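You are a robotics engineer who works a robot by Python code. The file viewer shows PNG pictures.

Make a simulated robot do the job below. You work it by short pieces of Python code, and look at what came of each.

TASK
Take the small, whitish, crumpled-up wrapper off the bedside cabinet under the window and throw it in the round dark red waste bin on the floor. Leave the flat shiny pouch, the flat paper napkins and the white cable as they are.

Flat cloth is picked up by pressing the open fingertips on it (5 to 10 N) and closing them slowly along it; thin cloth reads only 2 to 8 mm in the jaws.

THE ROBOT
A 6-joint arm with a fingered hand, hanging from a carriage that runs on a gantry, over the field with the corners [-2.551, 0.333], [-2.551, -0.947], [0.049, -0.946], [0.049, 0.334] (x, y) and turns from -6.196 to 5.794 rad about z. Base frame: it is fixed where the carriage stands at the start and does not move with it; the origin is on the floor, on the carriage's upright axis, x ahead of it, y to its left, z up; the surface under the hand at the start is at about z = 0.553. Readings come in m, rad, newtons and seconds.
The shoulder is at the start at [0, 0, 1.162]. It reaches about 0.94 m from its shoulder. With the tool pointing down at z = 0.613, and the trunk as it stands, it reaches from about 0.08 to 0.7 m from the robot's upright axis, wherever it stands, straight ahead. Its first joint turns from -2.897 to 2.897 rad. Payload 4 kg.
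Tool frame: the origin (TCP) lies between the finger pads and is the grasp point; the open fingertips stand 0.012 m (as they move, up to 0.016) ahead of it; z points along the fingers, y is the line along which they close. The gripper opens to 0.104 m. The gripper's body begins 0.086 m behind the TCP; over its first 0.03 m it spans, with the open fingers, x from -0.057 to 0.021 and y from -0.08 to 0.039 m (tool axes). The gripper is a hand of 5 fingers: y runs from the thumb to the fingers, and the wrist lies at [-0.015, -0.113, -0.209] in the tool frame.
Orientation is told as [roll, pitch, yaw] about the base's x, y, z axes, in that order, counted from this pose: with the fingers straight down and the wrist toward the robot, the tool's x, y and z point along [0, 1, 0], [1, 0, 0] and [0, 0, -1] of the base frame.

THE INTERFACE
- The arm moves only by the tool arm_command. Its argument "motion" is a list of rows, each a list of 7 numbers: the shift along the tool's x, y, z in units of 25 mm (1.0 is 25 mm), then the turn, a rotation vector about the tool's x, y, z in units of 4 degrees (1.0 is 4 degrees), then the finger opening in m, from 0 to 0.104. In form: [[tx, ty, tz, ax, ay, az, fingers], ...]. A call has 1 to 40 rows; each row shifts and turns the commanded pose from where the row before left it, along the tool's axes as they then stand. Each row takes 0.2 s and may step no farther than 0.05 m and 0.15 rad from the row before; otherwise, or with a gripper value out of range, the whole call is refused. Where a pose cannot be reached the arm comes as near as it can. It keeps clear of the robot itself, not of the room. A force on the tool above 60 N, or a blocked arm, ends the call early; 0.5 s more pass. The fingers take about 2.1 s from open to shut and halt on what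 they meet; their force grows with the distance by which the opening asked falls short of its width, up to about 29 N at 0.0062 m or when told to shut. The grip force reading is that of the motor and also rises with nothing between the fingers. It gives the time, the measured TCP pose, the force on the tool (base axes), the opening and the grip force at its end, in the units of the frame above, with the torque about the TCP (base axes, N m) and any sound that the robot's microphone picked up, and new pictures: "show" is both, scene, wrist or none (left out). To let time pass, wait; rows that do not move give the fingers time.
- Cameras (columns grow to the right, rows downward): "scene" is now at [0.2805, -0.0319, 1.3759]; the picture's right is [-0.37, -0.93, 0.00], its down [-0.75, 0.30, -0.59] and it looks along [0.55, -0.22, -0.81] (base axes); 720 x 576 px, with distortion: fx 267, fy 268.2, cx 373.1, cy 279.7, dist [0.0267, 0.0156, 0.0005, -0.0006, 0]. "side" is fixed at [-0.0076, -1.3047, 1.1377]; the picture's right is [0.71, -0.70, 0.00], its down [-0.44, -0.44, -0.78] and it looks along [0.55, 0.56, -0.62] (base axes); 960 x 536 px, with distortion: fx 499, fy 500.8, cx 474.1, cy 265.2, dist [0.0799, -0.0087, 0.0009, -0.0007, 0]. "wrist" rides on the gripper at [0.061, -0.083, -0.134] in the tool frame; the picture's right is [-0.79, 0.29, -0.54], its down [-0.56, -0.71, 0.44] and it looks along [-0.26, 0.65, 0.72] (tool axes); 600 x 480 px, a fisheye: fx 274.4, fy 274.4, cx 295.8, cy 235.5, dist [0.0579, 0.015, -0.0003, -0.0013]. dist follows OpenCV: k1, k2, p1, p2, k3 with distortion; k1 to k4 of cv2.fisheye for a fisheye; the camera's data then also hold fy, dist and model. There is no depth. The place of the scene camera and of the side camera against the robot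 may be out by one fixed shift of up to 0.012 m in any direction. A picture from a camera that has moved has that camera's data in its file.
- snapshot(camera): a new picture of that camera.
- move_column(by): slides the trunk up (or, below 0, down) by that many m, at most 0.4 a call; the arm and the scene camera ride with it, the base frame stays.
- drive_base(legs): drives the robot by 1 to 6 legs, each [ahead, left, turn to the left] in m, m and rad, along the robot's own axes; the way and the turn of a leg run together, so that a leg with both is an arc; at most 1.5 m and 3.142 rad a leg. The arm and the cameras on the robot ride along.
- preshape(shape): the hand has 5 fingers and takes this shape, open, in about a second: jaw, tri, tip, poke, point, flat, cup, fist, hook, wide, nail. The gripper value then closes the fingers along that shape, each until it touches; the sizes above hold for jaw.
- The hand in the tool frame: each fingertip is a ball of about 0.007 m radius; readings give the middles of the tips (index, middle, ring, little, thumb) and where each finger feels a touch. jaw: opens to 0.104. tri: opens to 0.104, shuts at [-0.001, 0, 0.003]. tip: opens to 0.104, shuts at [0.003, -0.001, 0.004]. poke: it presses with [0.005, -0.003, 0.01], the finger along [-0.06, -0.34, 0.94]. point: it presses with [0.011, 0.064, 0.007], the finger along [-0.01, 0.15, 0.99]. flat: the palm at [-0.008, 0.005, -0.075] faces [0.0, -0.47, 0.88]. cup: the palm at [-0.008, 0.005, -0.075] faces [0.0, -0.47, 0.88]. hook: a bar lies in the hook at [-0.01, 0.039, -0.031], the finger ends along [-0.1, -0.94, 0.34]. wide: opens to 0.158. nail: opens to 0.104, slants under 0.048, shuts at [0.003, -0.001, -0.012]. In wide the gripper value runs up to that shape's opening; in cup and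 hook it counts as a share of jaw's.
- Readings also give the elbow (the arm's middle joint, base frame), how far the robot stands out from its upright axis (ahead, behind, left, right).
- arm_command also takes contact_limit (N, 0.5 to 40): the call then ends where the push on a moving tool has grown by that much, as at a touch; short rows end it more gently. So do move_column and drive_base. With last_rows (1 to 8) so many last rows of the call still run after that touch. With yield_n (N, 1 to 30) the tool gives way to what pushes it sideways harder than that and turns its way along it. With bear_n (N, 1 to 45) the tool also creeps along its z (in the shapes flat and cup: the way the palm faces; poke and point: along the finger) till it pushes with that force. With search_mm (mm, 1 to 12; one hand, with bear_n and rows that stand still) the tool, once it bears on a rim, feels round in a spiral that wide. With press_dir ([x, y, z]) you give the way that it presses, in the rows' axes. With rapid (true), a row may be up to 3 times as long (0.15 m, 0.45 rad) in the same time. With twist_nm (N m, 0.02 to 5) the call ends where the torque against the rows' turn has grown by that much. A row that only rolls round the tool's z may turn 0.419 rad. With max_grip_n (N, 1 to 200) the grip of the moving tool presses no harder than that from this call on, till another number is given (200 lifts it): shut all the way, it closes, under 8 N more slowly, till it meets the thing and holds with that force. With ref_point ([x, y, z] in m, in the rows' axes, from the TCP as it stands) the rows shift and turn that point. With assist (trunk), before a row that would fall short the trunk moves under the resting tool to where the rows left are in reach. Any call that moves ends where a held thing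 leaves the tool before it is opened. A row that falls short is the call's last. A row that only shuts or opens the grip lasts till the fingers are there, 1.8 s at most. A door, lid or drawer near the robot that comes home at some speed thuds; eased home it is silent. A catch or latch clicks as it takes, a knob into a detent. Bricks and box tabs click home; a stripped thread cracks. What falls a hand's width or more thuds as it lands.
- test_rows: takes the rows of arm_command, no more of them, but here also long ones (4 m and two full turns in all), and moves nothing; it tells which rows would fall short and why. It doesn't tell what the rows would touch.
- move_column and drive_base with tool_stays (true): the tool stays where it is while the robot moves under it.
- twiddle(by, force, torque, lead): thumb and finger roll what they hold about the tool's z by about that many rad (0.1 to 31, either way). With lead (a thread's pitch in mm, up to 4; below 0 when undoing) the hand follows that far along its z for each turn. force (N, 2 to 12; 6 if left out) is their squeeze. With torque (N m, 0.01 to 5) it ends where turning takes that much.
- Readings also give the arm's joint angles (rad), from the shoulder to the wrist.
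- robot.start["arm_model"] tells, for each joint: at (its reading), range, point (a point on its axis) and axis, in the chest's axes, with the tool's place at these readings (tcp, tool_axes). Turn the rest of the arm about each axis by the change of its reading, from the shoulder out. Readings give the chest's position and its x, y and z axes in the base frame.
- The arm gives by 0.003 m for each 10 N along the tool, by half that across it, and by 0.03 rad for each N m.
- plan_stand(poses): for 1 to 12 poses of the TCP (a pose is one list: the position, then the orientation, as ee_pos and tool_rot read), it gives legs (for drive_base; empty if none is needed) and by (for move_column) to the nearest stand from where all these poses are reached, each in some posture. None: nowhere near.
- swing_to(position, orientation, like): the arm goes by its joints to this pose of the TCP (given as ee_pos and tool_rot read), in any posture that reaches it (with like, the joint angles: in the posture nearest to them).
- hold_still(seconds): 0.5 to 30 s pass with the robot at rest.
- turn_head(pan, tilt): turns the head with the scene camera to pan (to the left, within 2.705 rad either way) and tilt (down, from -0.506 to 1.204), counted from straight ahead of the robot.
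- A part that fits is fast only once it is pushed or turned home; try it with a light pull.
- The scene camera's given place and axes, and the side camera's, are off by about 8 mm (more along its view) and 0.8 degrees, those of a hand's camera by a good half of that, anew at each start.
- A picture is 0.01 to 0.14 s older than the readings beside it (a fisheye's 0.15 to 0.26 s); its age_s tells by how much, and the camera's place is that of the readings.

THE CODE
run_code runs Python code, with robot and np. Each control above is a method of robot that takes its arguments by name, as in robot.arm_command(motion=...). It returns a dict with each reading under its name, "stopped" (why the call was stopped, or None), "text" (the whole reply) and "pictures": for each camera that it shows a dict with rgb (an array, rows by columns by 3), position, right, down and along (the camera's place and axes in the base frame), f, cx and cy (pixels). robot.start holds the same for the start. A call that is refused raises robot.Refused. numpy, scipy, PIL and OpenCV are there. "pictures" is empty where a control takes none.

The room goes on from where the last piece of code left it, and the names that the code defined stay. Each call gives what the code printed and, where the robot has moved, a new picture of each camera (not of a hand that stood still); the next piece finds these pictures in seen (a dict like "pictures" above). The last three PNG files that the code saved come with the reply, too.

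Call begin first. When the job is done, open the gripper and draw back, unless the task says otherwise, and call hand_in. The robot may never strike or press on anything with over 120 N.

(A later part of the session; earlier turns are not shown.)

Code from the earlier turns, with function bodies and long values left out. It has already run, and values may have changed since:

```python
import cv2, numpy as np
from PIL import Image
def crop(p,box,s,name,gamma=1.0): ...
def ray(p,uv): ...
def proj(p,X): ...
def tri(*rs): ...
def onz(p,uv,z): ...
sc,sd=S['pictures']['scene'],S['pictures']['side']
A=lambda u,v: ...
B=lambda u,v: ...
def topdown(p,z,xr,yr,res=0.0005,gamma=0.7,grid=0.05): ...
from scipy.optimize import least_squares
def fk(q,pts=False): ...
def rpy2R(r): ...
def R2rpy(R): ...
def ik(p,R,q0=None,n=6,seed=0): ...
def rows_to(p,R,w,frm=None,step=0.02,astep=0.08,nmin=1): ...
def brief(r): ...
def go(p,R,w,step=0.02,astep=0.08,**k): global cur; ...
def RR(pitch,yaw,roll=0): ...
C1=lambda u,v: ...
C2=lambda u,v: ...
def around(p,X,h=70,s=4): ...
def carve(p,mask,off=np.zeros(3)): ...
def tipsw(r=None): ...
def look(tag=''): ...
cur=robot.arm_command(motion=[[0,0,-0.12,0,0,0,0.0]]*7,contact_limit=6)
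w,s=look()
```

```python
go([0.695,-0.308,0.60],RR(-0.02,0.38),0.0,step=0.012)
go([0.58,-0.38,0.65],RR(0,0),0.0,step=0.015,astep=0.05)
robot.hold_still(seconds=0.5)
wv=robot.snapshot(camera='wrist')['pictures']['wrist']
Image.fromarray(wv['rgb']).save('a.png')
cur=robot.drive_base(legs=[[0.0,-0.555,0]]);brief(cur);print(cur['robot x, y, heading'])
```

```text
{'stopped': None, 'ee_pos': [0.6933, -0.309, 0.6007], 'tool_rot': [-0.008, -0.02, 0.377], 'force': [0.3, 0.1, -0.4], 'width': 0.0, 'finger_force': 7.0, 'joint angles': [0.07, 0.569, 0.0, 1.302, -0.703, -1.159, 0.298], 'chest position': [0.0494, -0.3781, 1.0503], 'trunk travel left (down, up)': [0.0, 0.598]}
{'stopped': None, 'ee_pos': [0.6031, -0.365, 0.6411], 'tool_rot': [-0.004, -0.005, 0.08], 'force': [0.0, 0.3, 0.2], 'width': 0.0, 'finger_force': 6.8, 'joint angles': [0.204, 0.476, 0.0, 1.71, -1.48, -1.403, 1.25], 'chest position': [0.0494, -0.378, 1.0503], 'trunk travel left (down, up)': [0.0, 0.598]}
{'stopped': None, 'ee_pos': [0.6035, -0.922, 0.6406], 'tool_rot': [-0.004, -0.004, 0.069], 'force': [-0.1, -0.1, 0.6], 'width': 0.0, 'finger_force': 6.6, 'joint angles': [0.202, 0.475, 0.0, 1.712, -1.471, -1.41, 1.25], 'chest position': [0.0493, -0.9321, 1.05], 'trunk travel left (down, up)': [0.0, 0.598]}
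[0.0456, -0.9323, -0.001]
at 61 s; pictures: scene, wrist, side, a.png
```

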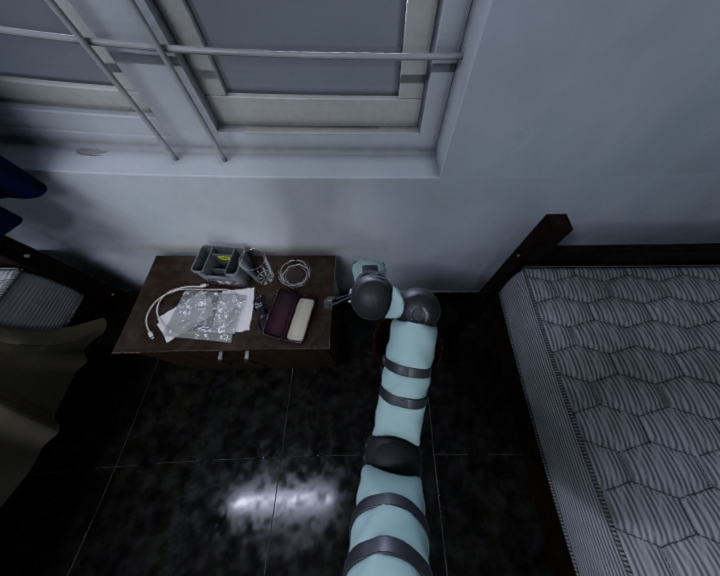

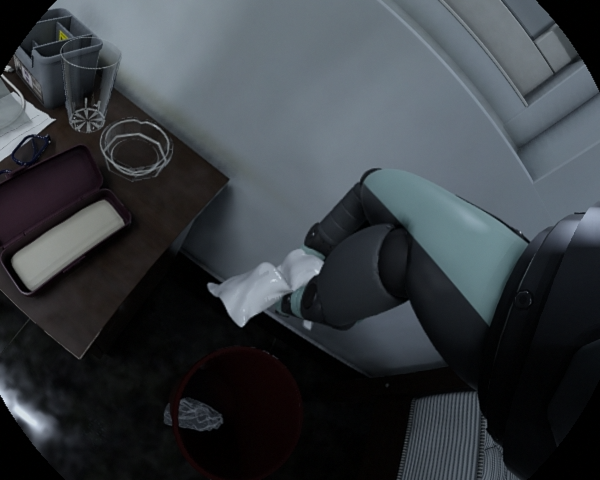

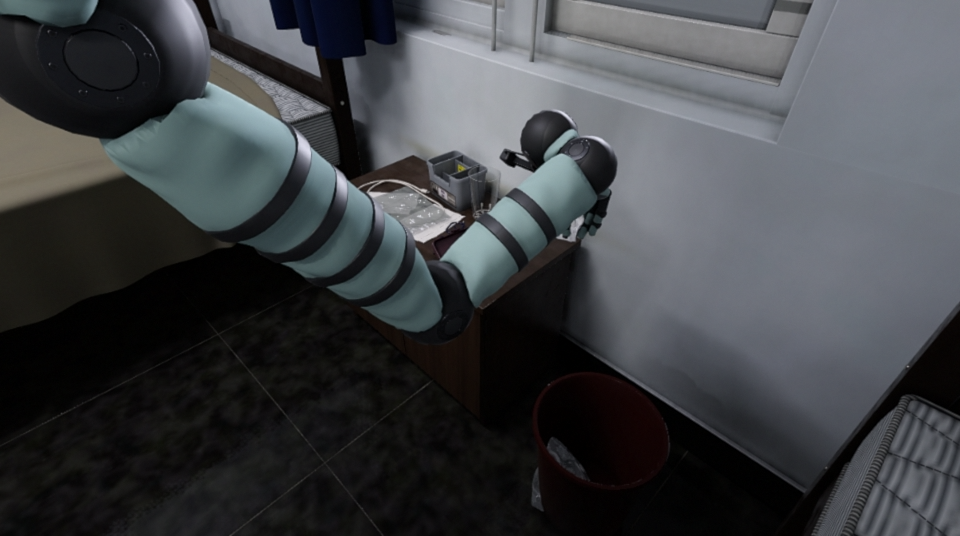

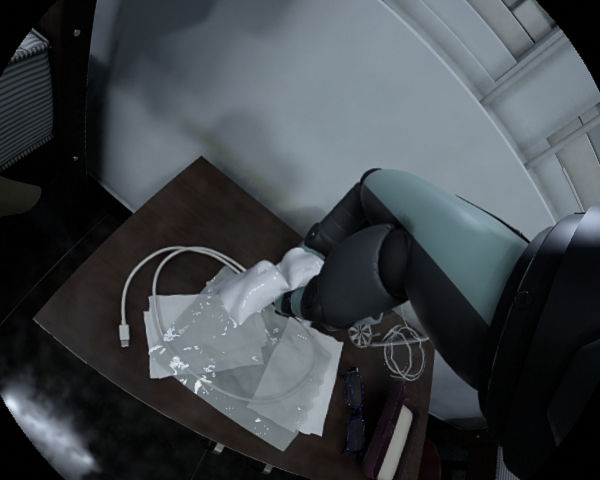

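```python
wq=seen['wrist'];sq=seen['side']
crop(wq,(150,330,330,480),6,'a.png',0.5)
side_pts=[(480+u/4,340+v/4) for u,v in [(222,290),(275,185),(420,133),(560,168),(690,262),(752,400),(715,520),(620,582),(520,592),(400,560),(280,470),(232,390)]]
wr_pts=[(172,410),(180,380),(205,357),(240,347),(270,354),(293,378),(302,410),(295,442),(275,468),(195,465),(177,440)]
offs=np.array([0.005,0.013,0.018])
def res(x):
    out=[]
    for p,pts,o in ((sq,side_pts,offs),(wq,wr_pts,np.zeros(3))):
        for uv in pts:
            X=onz(p,uv,x[2]+o[2])-o;out.append(np.hypot(X[0]-x[0],X[1]-x[1])-x[3])
    return out
f=least_squares(res,[0.58,-1.07,0.25,0.12]);print(f.x,np.abs(f.fun).max())
Bc=f.x
chp=np.array(cur['chest position'])
for pitch in (0,-0.1,-0.2):
  for z in (0.36,0.33,0.30):
    R=rpy2R([0,pitch,-0.25])
    print(pitch,z,ik(np.array([Bc[0],Bc[1],z])-chp,R,q0=[0.2,0.5,0,0.6,0,-0.4,0],n=2))
print(robot.test_rows(motion=rows_to([Bc[0],Bc[1],0.50],rpy2R([0,-0.15,-0.25]),0.0,step=0.015,astep=0.05))['text'])
```

```text
[ 0.5589 -1.0797  0.2785  0.1238] 0.005114654930288939
0 0.36 (np.float64(7.690675948050136e-10), array([ 0.3391,  0.2107,  0.    ,  1.0951, -0.0678, -0.6607, -0.0296]))
0 0.33 (np.float64(1.4412864187695565e-09), array([ 0.3379,  0.2581,  0.    ,  0.9261, -0.0615, -0.5393, -0.0387]))
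0 0.3 (np.float64(3.661341347748908e-08), array([ 0.337 ,  0.3351,  0.    ,  0.6981, -0.0564, -0.3885, -0.0482]))
-0.1 0.36 (np.float64(9.225276038458608e-10), array([ 0.345 ,  0.1633,  0.    ,  1.1182, -0.0749, -0.5366, -0.0316]))
-0.1 0.33 (np.float64(2.0546344621941164e-09), array([ 0.344 ,  0.212 ,  0.    ,  0.9487, -0.0696, -0.416 , -0.041 ]))
-0.1 0.3 (np.float64(2.269272916626675e-08), array([ 0.3432,  0.289 ,  0.    ,  0.7231, -0.0654, -0.2678, -0.0512]))
-0.2 0.36 (np.float64(3.301042213857301e-10), array([ 0.3513,  0.1252,  0.    ,  1.1198, -0.0822, -0.4003, -0.0352]))
-0.2 0.33 (np.float64(2.3393823032568695e-09), array([ 0.3504,  0.1775,  0.    ,  0.9452, -0.078 , -0.2785, -0.0453]))
-0.2 0.3 (np.float64(3.5478006407751083e-10), array([ 0.3498,  0.2598,  0.    ,  0.711 , -0.0752, -0.127 , -0.0568]))
every row is in reach
fingertips at the last pose, as now bent (base frame): [[0.565, -1.074, 0.496], [0.561, -1.089, 0.496], [0.553, -1.103, 0.5], [0.549, -1.12, 0.512], [0.552, -1.077, 0.495]]
at 61 s; pictures: scene, wrist, side, a.png
```

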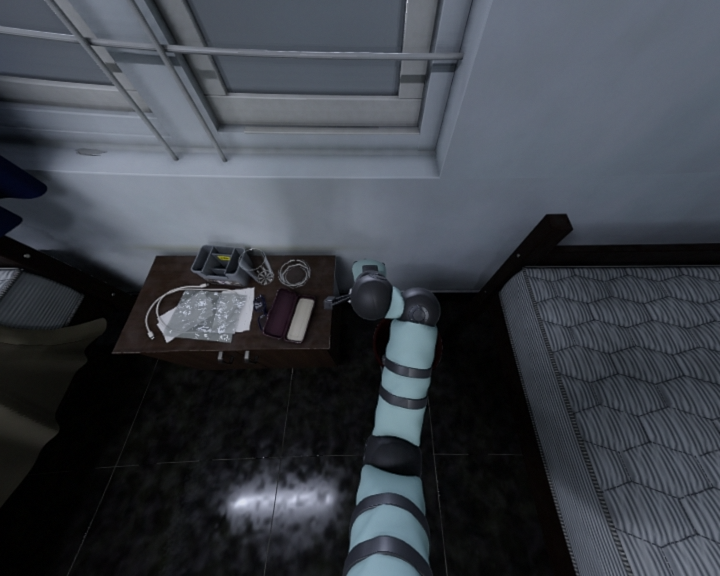

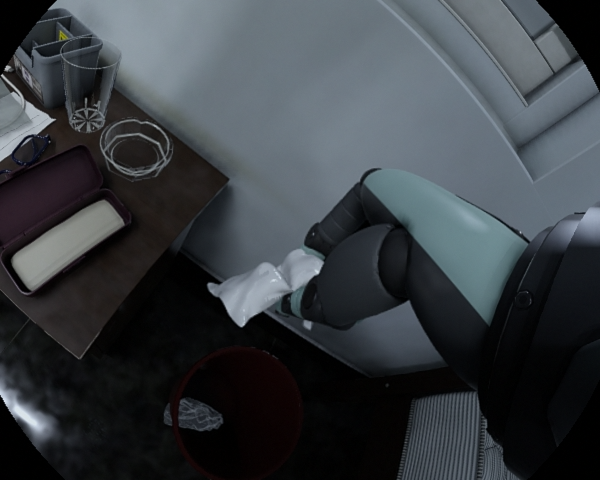

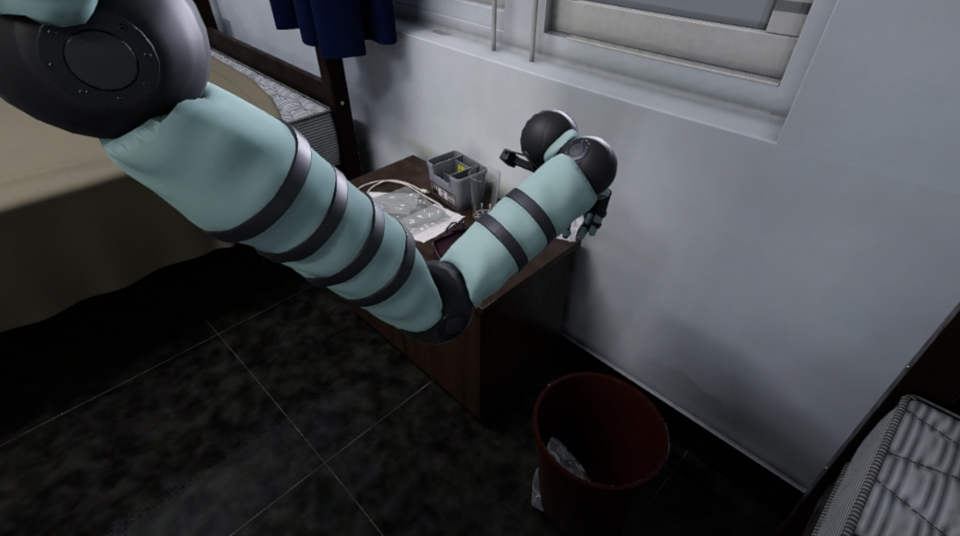

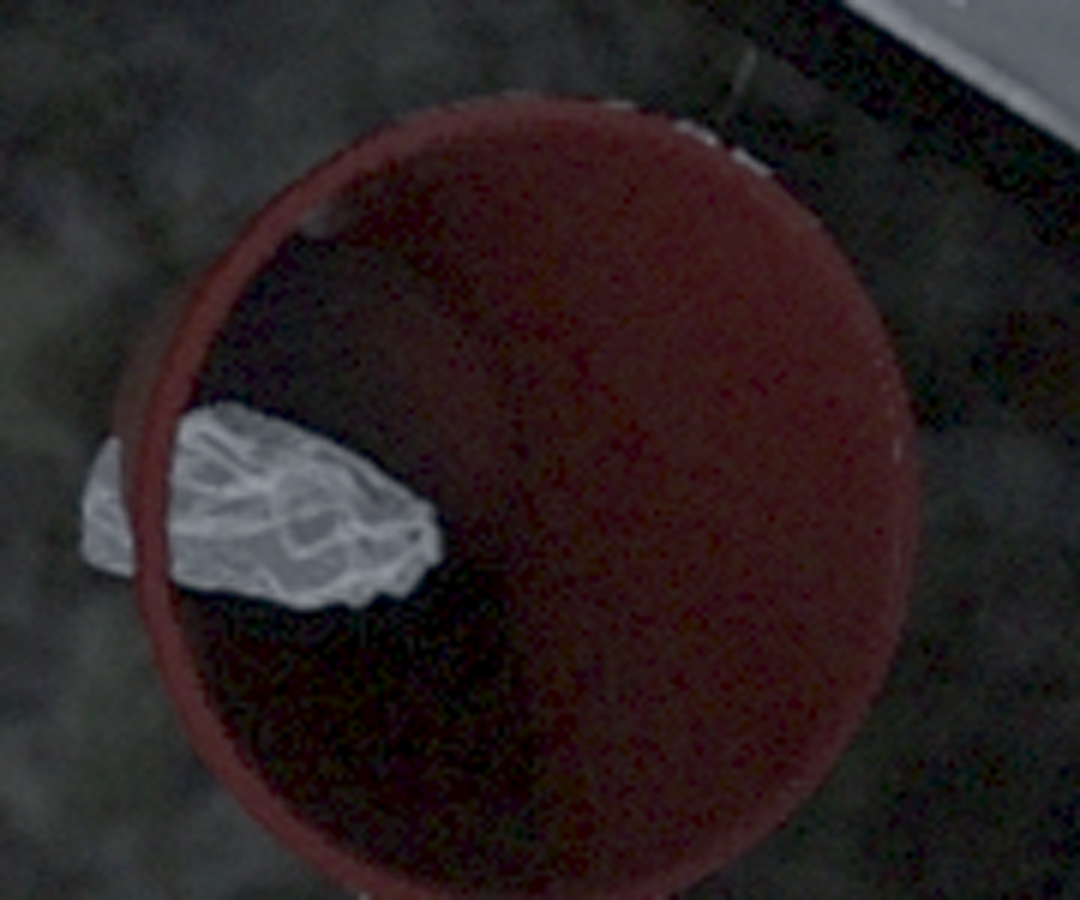

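```python
Rb=rpy2R([0,-0.12,-0.25])
go([Bc[0],Bc[1]-0.005,0.50],Rb,0.0,step=0.012,astep=0.04)
if cur['stopped'] is None and np.linalg.norm(np.array(cur['ee_pos'])-[Bc[0],Bc[1]-0.005,0.5])<0.02:
    go([Bc[0],Bc[1]-0.005,0.36],Rb,0.0,step=0.012)
robot.hold_still(seconds=0.5)
w=robot.snapshot(camera='wrist')['pictures']['wrist']
th=np.linspace(0,2*np.pi,60)
ring=np.c_[Bc[0]+Bc[3]*np.cos(th),Bc[1]+Bc[3]*np.sin(th),np.full(60,Bc[2])]
im=(255*(w['rgb']/255.)**0.55).astype(np.uint8).copy()
for u,v in proj(w,ring): cv2.circle(im,(int(u),int(v)),1,(0,255,0),-1)
Image.fromarray(cv2.resize(im,None,fx=1.7,fy=1.7)).save('a.png')
```

```text
{'stopped': None, 'ee_pos': [0.5583, -1.0838, 0.4993], 'tool_rot': [-0.002, -0.12, -0.244], 'force': [0.2, -0.2, 0.3], 'width': 0.0, 'finger_force': 6.8, 'joint angles': [0.375, 0.087, 0.0, 1.644, -0.155, -0.965, 0.035], 'chest position': [0.0493, -0.9323, 1.05], 'trunk travel left (down, up)': [0.0, 0.598]}
{'stopped': None, 'ee_pos': [0.5584, -1.0847, 0.3617], 'tool_rot': [-0.001, -0.12, -0.252], 'force': [0.8, 0.5, -0.6], 'width': 0.0, 'finger_force': 7.5, 'joint angles': [0.356, 0.159, 0.0, 1.119, -0.08, -0.513, -0.037], 'chest position': [0.0493, -0.9322, 1.05], 'trunk travel left (down, up)': [0.0, 0.598]}
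at 69 s; pictures: scene, wrist, side, a.png
```

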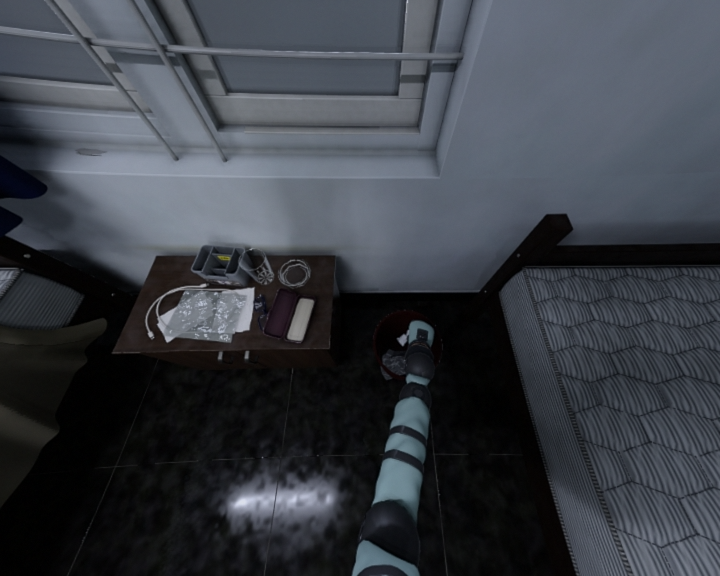

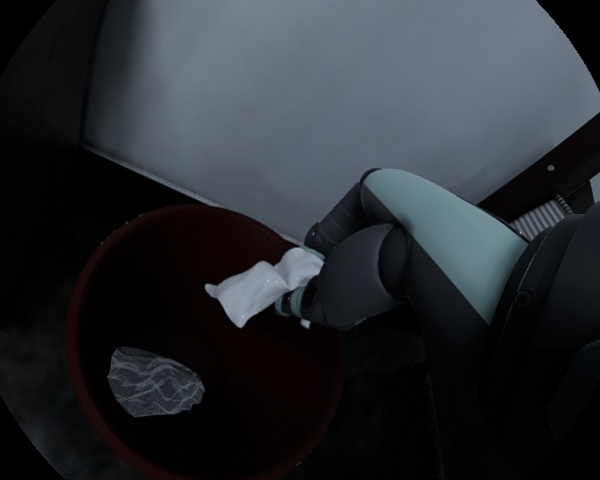

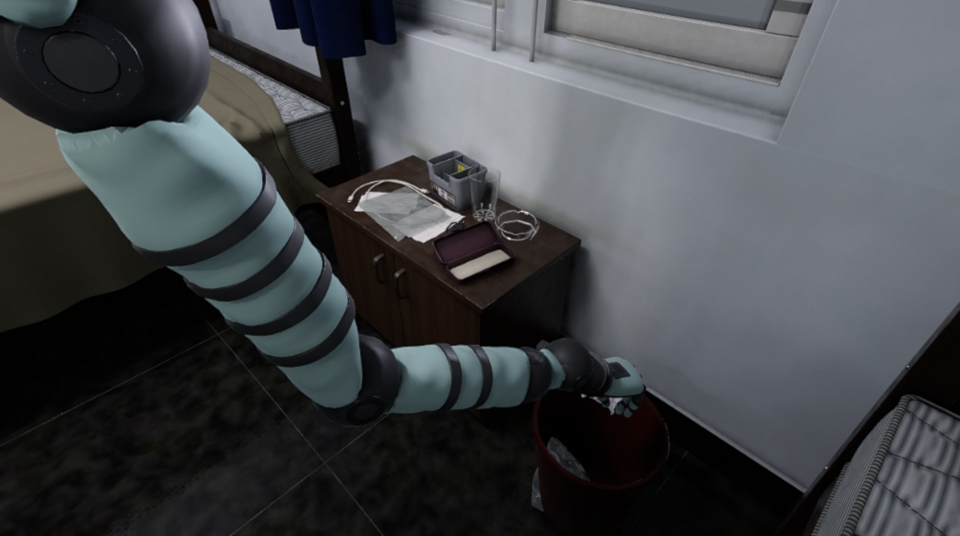

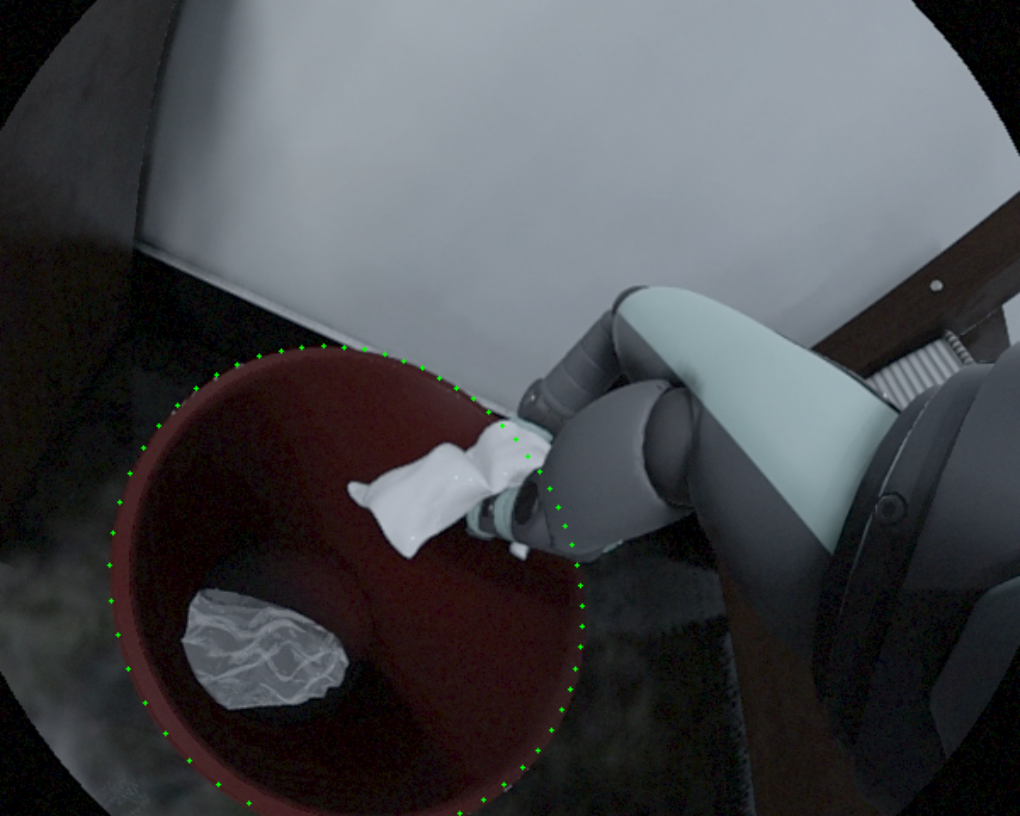

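```python
tgt=[Bc[0]+0.006,Bc[1]-0.008,0.285]
print(robot.test_rows(motion=rows_to(tgt,Rb,0.0,step=0.008))['text'])
go(tgt,Rb,0.0,step=0.008,contact_limit=4)
if cur['stopped'] is None:
    cur=robot.arm_command(motion=[[0,0,0,0,0,0,0.03],[0,0,0,0,0,0,0.06],[0,0,0,0,0,0,0.085],[0,0,0,0,0,0,0.085]]);print(cur['text'])
    cur=robot.hold_still(seconds=1.5);print(cur['text'])
w=robot.snapshot(camera='wrist')['pictures']['wrist']
crop(w,(0,0,600,480),1.7,'a.png',0.55)
```

```text
every row is in reach
fingertips at the last pose, as now bent (base frame): [[0.572, -1.082, 0.28], [0.568, -1.097, 0.28], [0.56, -1.112, 0.284], [0.556, -1.128, 0.296], [0.559, -1.086, 0.28]]
{'stopped': None, 'ee_pos': [0.5664, -1.0871, 0.2846], 'tool_rot': [-0.001, -0.121, -0.253], 'force': [-1.2, -0.1, 0.1], 'width': 0.0, 'finger_force': 7.0, 'joint angles': [0.354, 0.414, 0.0, 0.433, -0.068, -0.084, -0.068], 'chest position': [0.0491, -0.932, 1.05], 'trunk travel left (down, up)': [0.0, 0.598]}
time_s: 75.3
ee_pos: [0.566, -1.0874, 0.2849]
tool_rot: [-0.002, -0.119, -0.253]
force: [-0.6, 0.0, -0.2]
mean force: [0.17, -0.05, -0.04]
torque: [0.02, 0.0, 0.01]
width: 0.0848
finger_force: 0.0
shape: jaw
fingertips: [[0.0097, 0.0489, 0.0043], [-0.0105, 0.049, 0.003], [-0.0302, 0.0495, 0.0011], [-0.0526, 0.0478, -0.0133], [0.0004, -0.0508, 0.0031]]
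joint angles: [0.356, 0.407, 0.0, 0.447, -0.07, -0.091, -0.068]
elbow: [0.2216, -0.994, 0.7197]
joints allow a turn about the tool's z of: [0.349, -0.175]
trunk travel left (down, up): [0.0, 0.598]
robot x, y, heading: [0.0456, -0.9326, 0.001]
stands out: [0.582, 0.094, 0.094, 0.227]
chest position: [0.0493, -0.9321, 1.05]
chest axes: [[1.0, 0.0009, 0.0], [-0.0009, 1.0, 0.0], [0.0, 0.0, 1.0]]
head pan, tilt: [-0.002, 1.1]
time_s: 76.8
ee_pos: [0.566, -1.0874, 0.2849]
tool_rot: [-0.002, -0.119, -0.253]
force: [0.1, 0.3, -0.1]
mean force: [0.08, 0.03, 0.17]
torque: [0.0, -0.01, 0.01]
width: 0.0848
finger_force: 0.0
shape: jaw
fingertips: [[0.0097, 0.0489, 0.0043], [-0.0105, 0.049, 0.003], [-0.0302, 0.0495, 0.0011], [-0.0514, 0.0447, -0.0124], [0.0004, -0.0508, 0.0031]]
joint angles: [0.356, 0.407, 0.0, 0.447, -0.07, -0.091, -0.068]
elbow: [0.2216, -0.994, 0.7197]
trunk travel left (down, up): [0.0, 0.598]
robot x, y, heading: [0.0456, -0.9326, 0.001]
stands out: [0.582, 0.094, 0.094, 0.226]
chest position: [0.0493, -0.9321, 1.05]
chest axes: [[1.0, 0.0009, 0.0], [-0.0009, 1.0, 0.0], [0.0, 0.0, 1.0]]
head pan, tilt: [-0.002, 1.1]
at 77 s; pictures: scene, wrist, side, a.png
```

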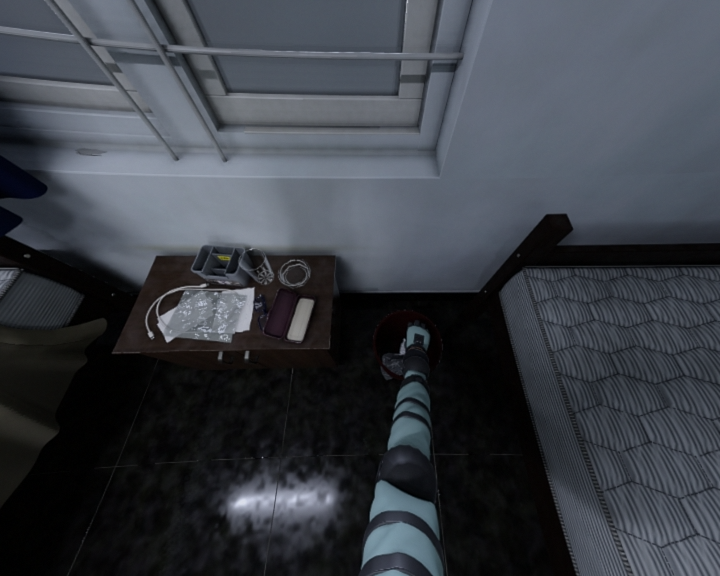

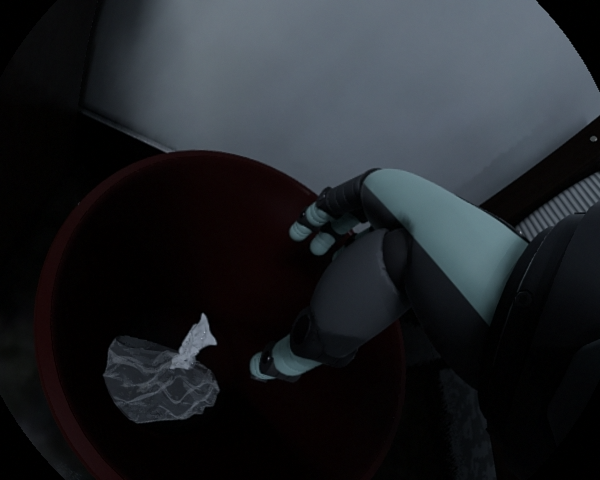

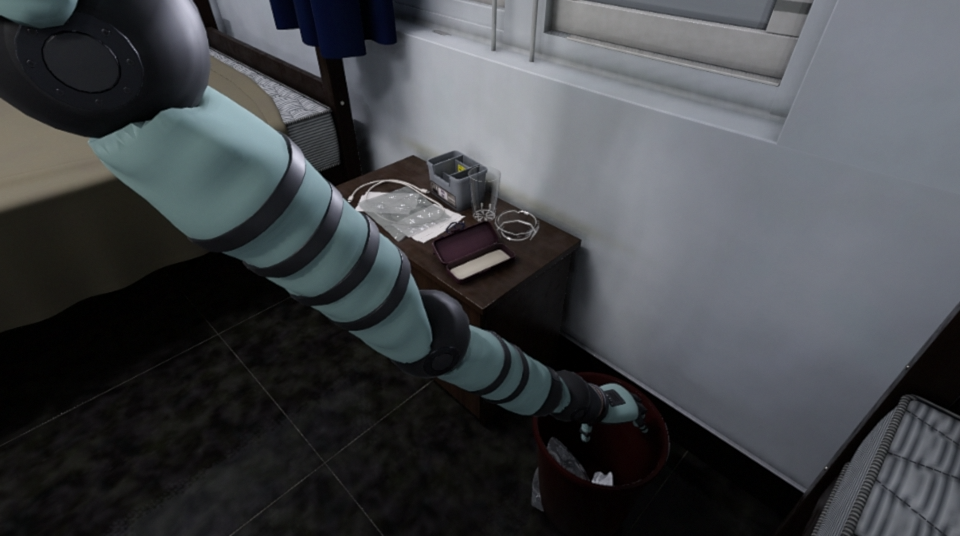

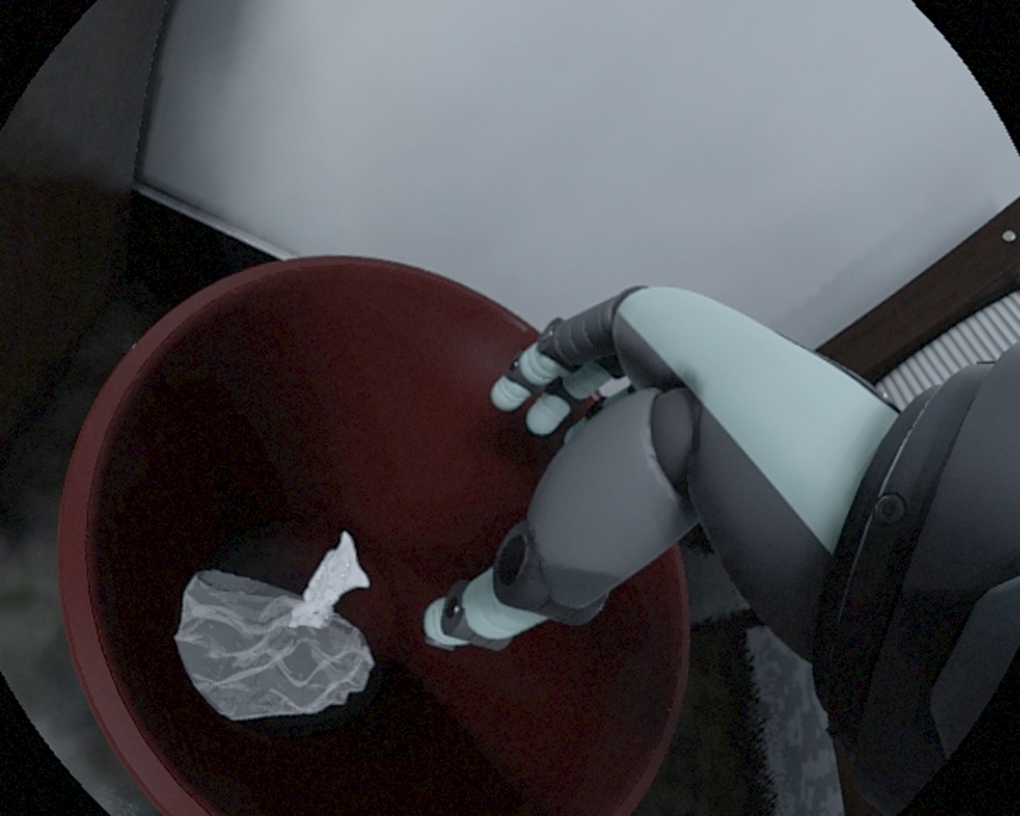

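```python
go([0.55,-1.08,0.50],Rb,0.104,step=0.015)
cur=robot.move_column(by=0.2);brief(cur)
cur=robot.drive_base(legs=[[-0.2,0.15,0]]);brief(cur)
robot.hold_still(seconds=1.0)
s=robot.snapshot(camera='side')['pictures']['side']
sf=robot.snapshot(camera='scene')['pictures']['scene']
a=sd['rgb'][130:300,320:560];b=s['rgb'][130:300,320:560]
g=lambda x:cv2.resize((255*(x/255.)**0.7).astype(np.uint8),None,fx=3.5,fy=3.5,interpolation=cv2.INTER_CUBIC)
Image.fromarray(np.vstack([g(a),g(b)])).save('a.png')
Image.fromarray(np.hstack([topdown(p,0.452,(0.5,0.86),(-0.6,-0.18),res=0.0006) for p in (sd,s)])).save('b.png')
crop(s,(480,340,720,536),3,'c.png',0.55)
```

```text
{'stopped': None, 'ee_pos': [0.5505, -1.0803, 0.5003], 'tool_rot': [0.006, -0.119, -0.254], 'force': [-1.1, -0.1, -0.8], 'width': 0.0945, 'finger_force': 0.0, 'joint angles': [0.377, 0.063, 0.0, 1.677, -0.159, -0.974, 0.047], 'chest position': [0.0493, -0.9321, 1.05], 'trunk travel left (down, up)': [0.0, 0.598]}
{'stopped': None, 'ee_pos': [0.5505, -1.0815, 0.6988], 'tool_rot': [0.006, -0.117, -0.254], 'force': [0.4, -0.8, -0.1], 'width': 0.0945, 'finger_force': 0.1, 'joint angles': [0.379, 0.065, 0.0, 1.674, -0.162, -0.974, 0.049], 'chest position': [0.0501, -0.9316, 1.2495], 'trunk travel left (down, up)': [-0.2, 0.398]}
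{'stopped': None, 'ee_pos': [0.3493, -0.9292, 0.6994], 'tool_rot': [0.006, -0.117, -0.254], 'force': [0.4, -0.4, -0.1], 'width': 0.0945, 'finger_force': 0.0, 'joint angles': [0.379, 0.065, 0.0, 1.676, -0.162, -0.976, 0.049], 'chest position': [-0.1516, -0.7811, 1.2487], 'trunk travel left (down, up)': [-0.199, 0.399]}
at 89 s; pictures: scene, wrist, side, a.png, b.png, c.png
```

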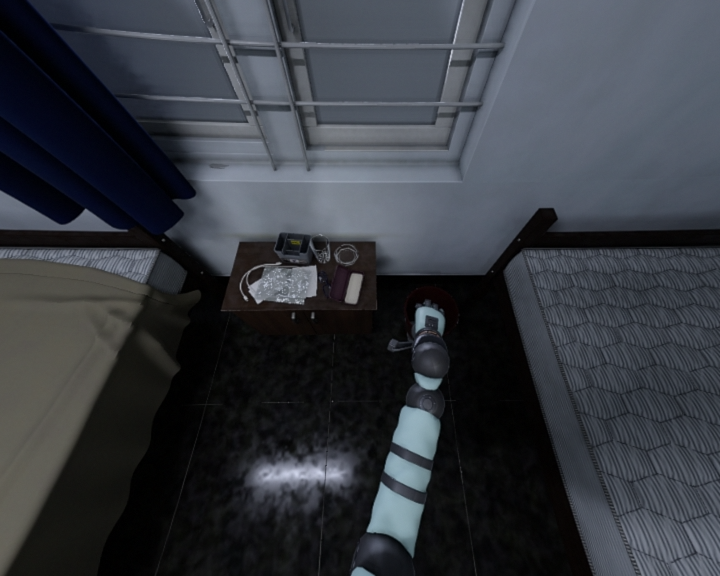

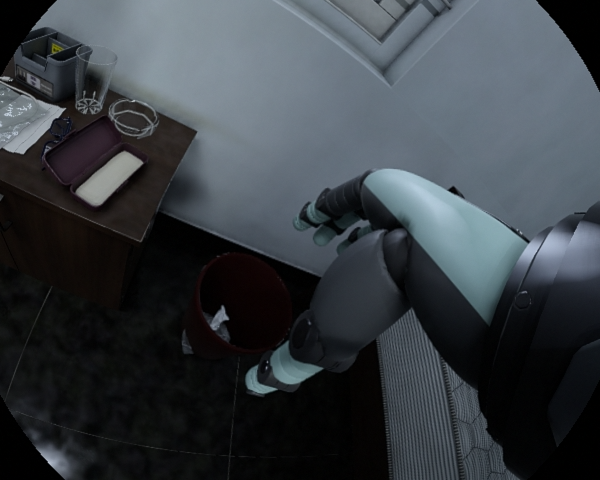

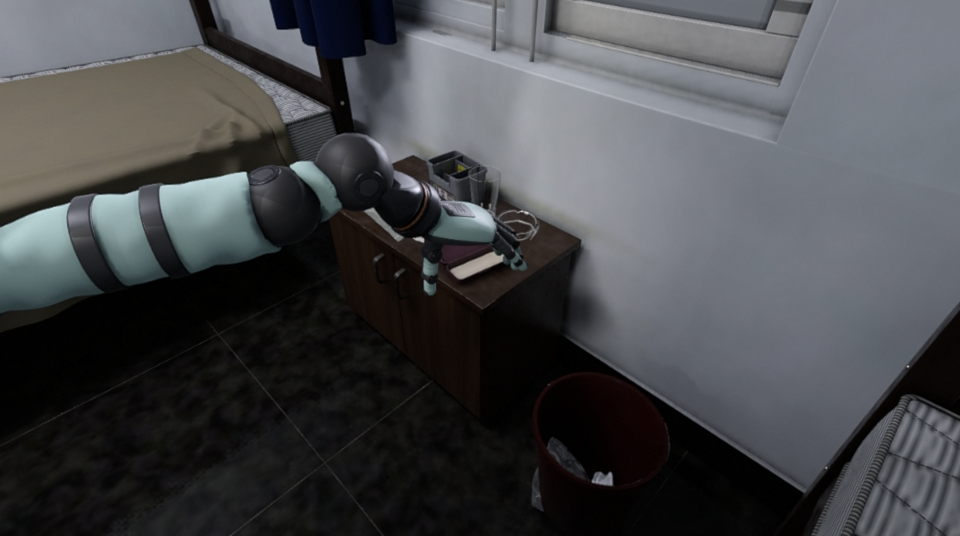

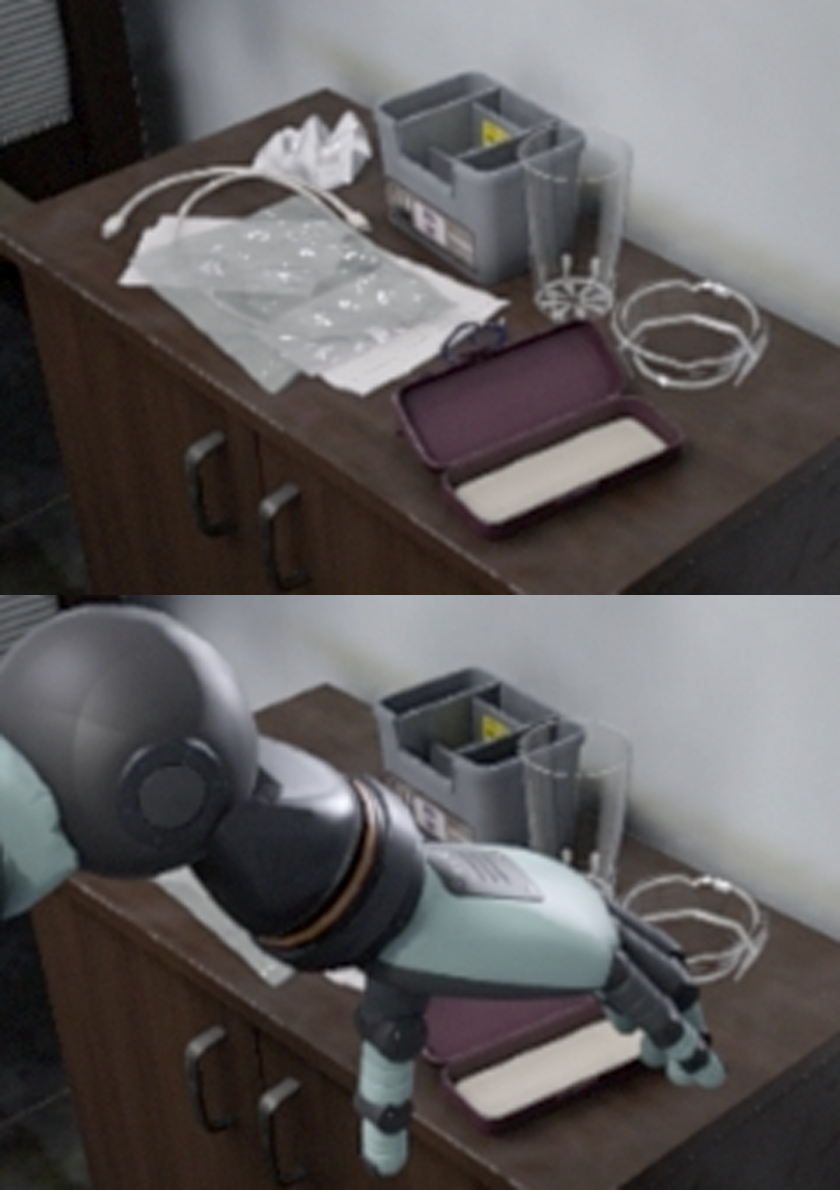

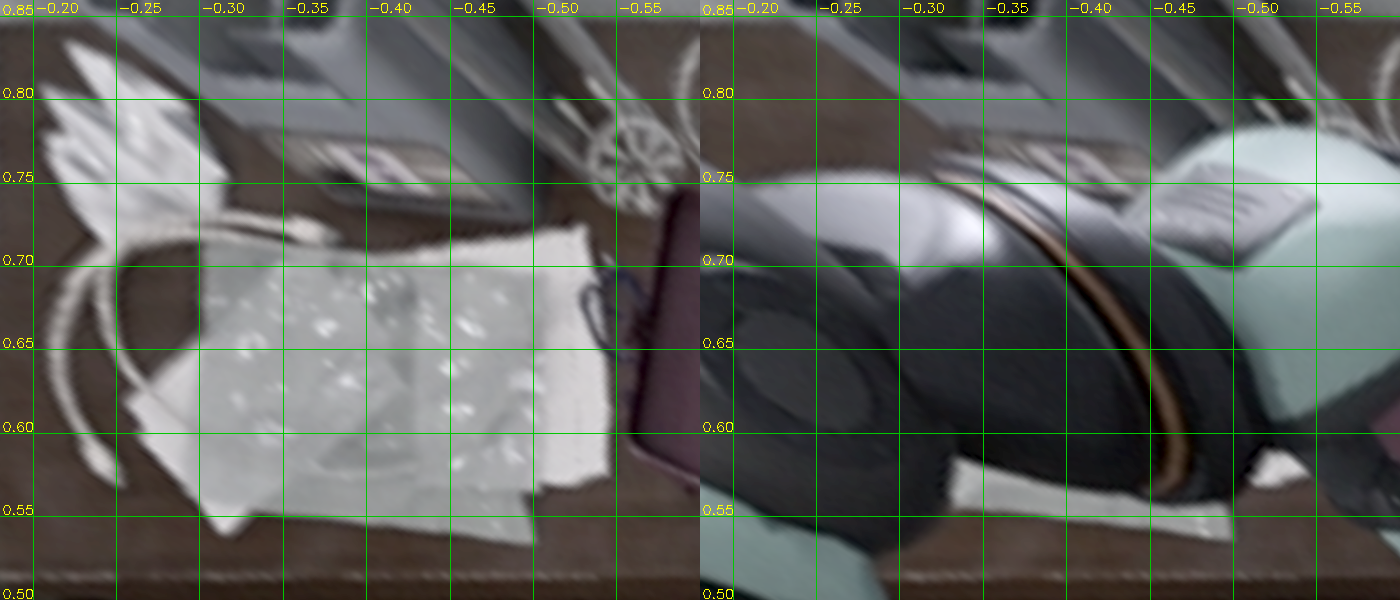

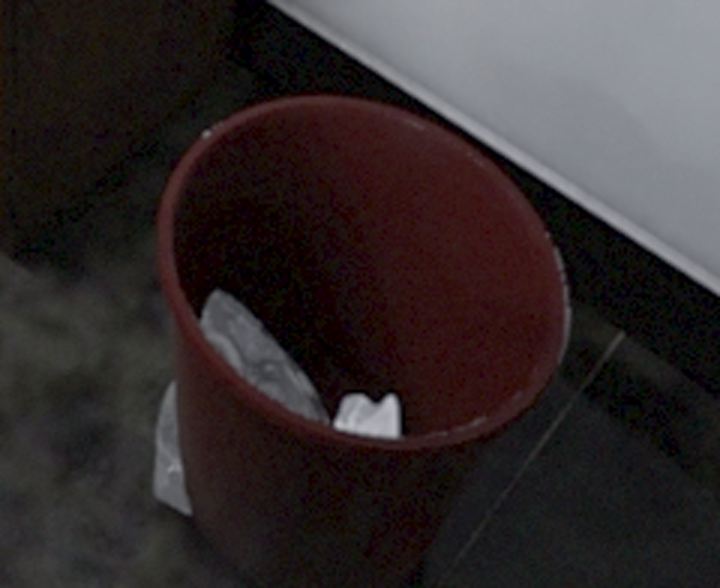

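```python
cur=robot.drive_base(legs=[[-0.35,0.0,0]]);brief(cur)
robot.hold_still(seconds=0.5)
s=robot.snapshot(camera='side')['pictures']['side']
a=sd['rgb'][130:300,320:560];b=s['rgb'][130:300,320:560]
Image.fromarray(np.vstack([g(a),g(b)])).save('a.png')
Image.fromarray(np.hstack([topdown(p,0.455,(0.5,0.86),(-0.6,-0.18),res=0.0006) for p in (sd,s)])).save('b.png')
```

```text
{'stopped': None, 'ee_pos': [0.0004, -0.9304, 0.7002], 'tool_rot': [0.007, -0.12, -0.25], 'force': [0.9, 0.8, -0.1], 'width': 0.0945, 'finger_force': 0.1, 'joint angles': [0.379, 0.065, 0.0, 1.676, -0.162, -0.976, 0.051], 'chest position': [-0.5011, -0.784, 1.2491], 'trunk travel left (down, up)': [-0.199, 0.399]}
at 95 s; pictures: scene, wrist, side, a.png, b.png
```

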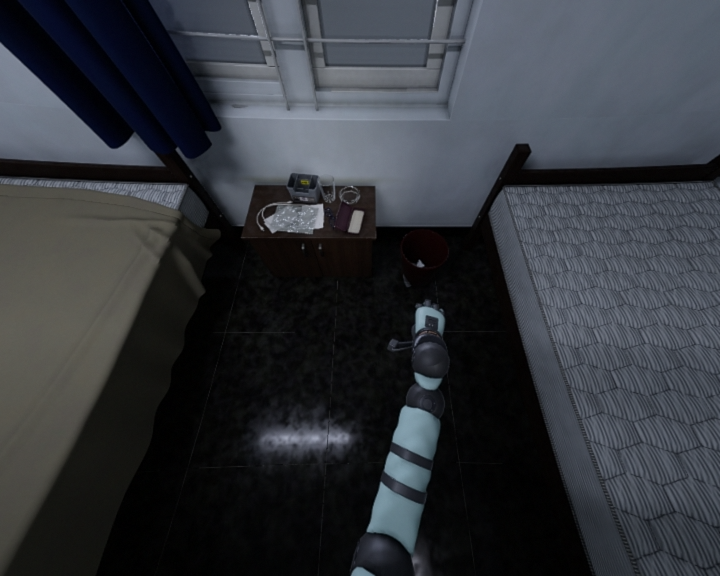

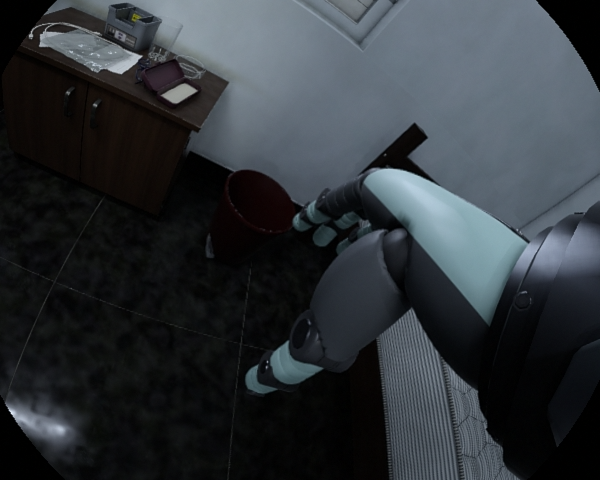

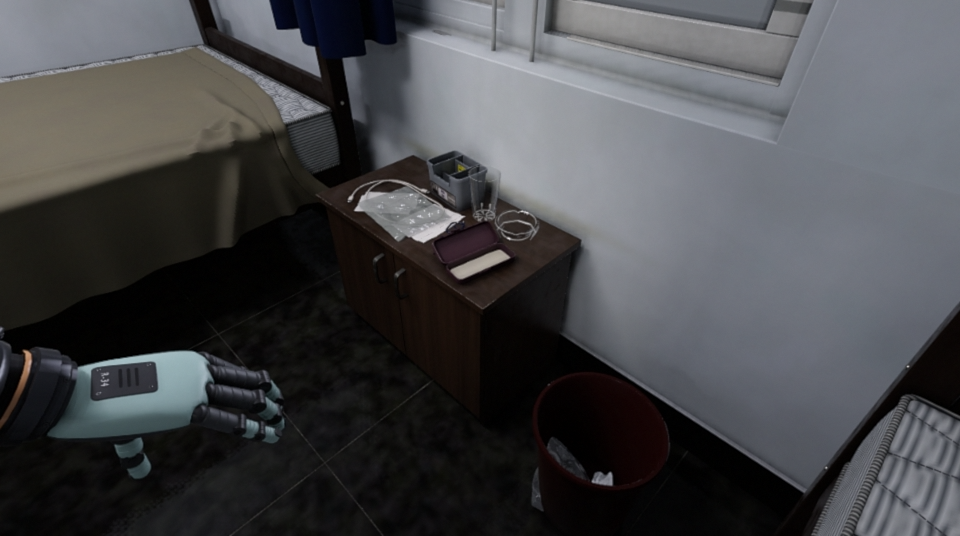

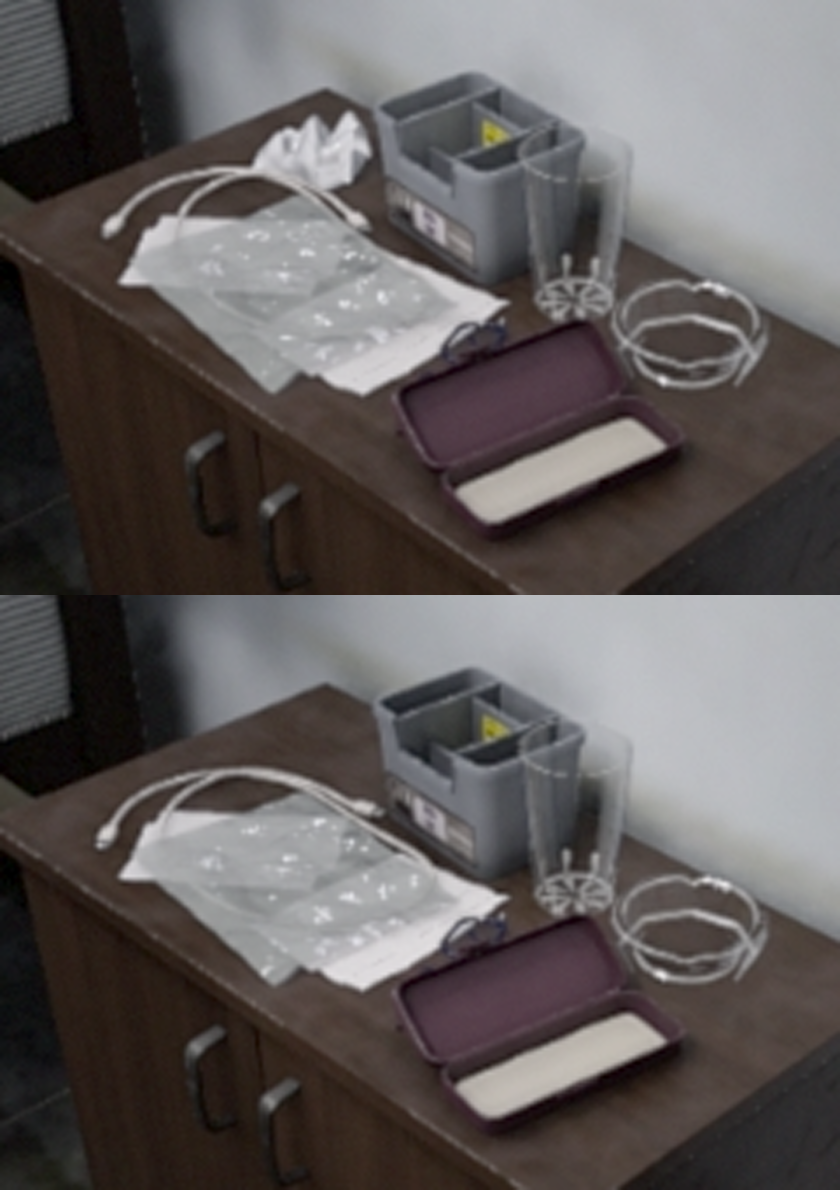

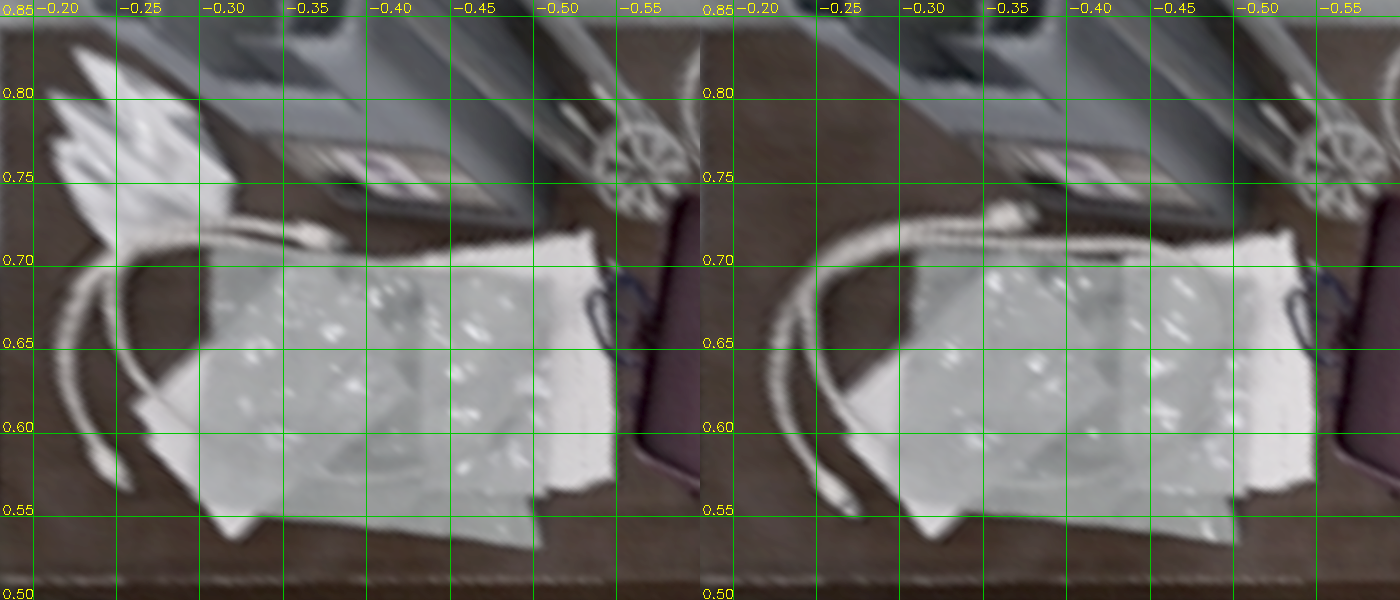

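Request:
hand_in()

```text
Handed in.
```

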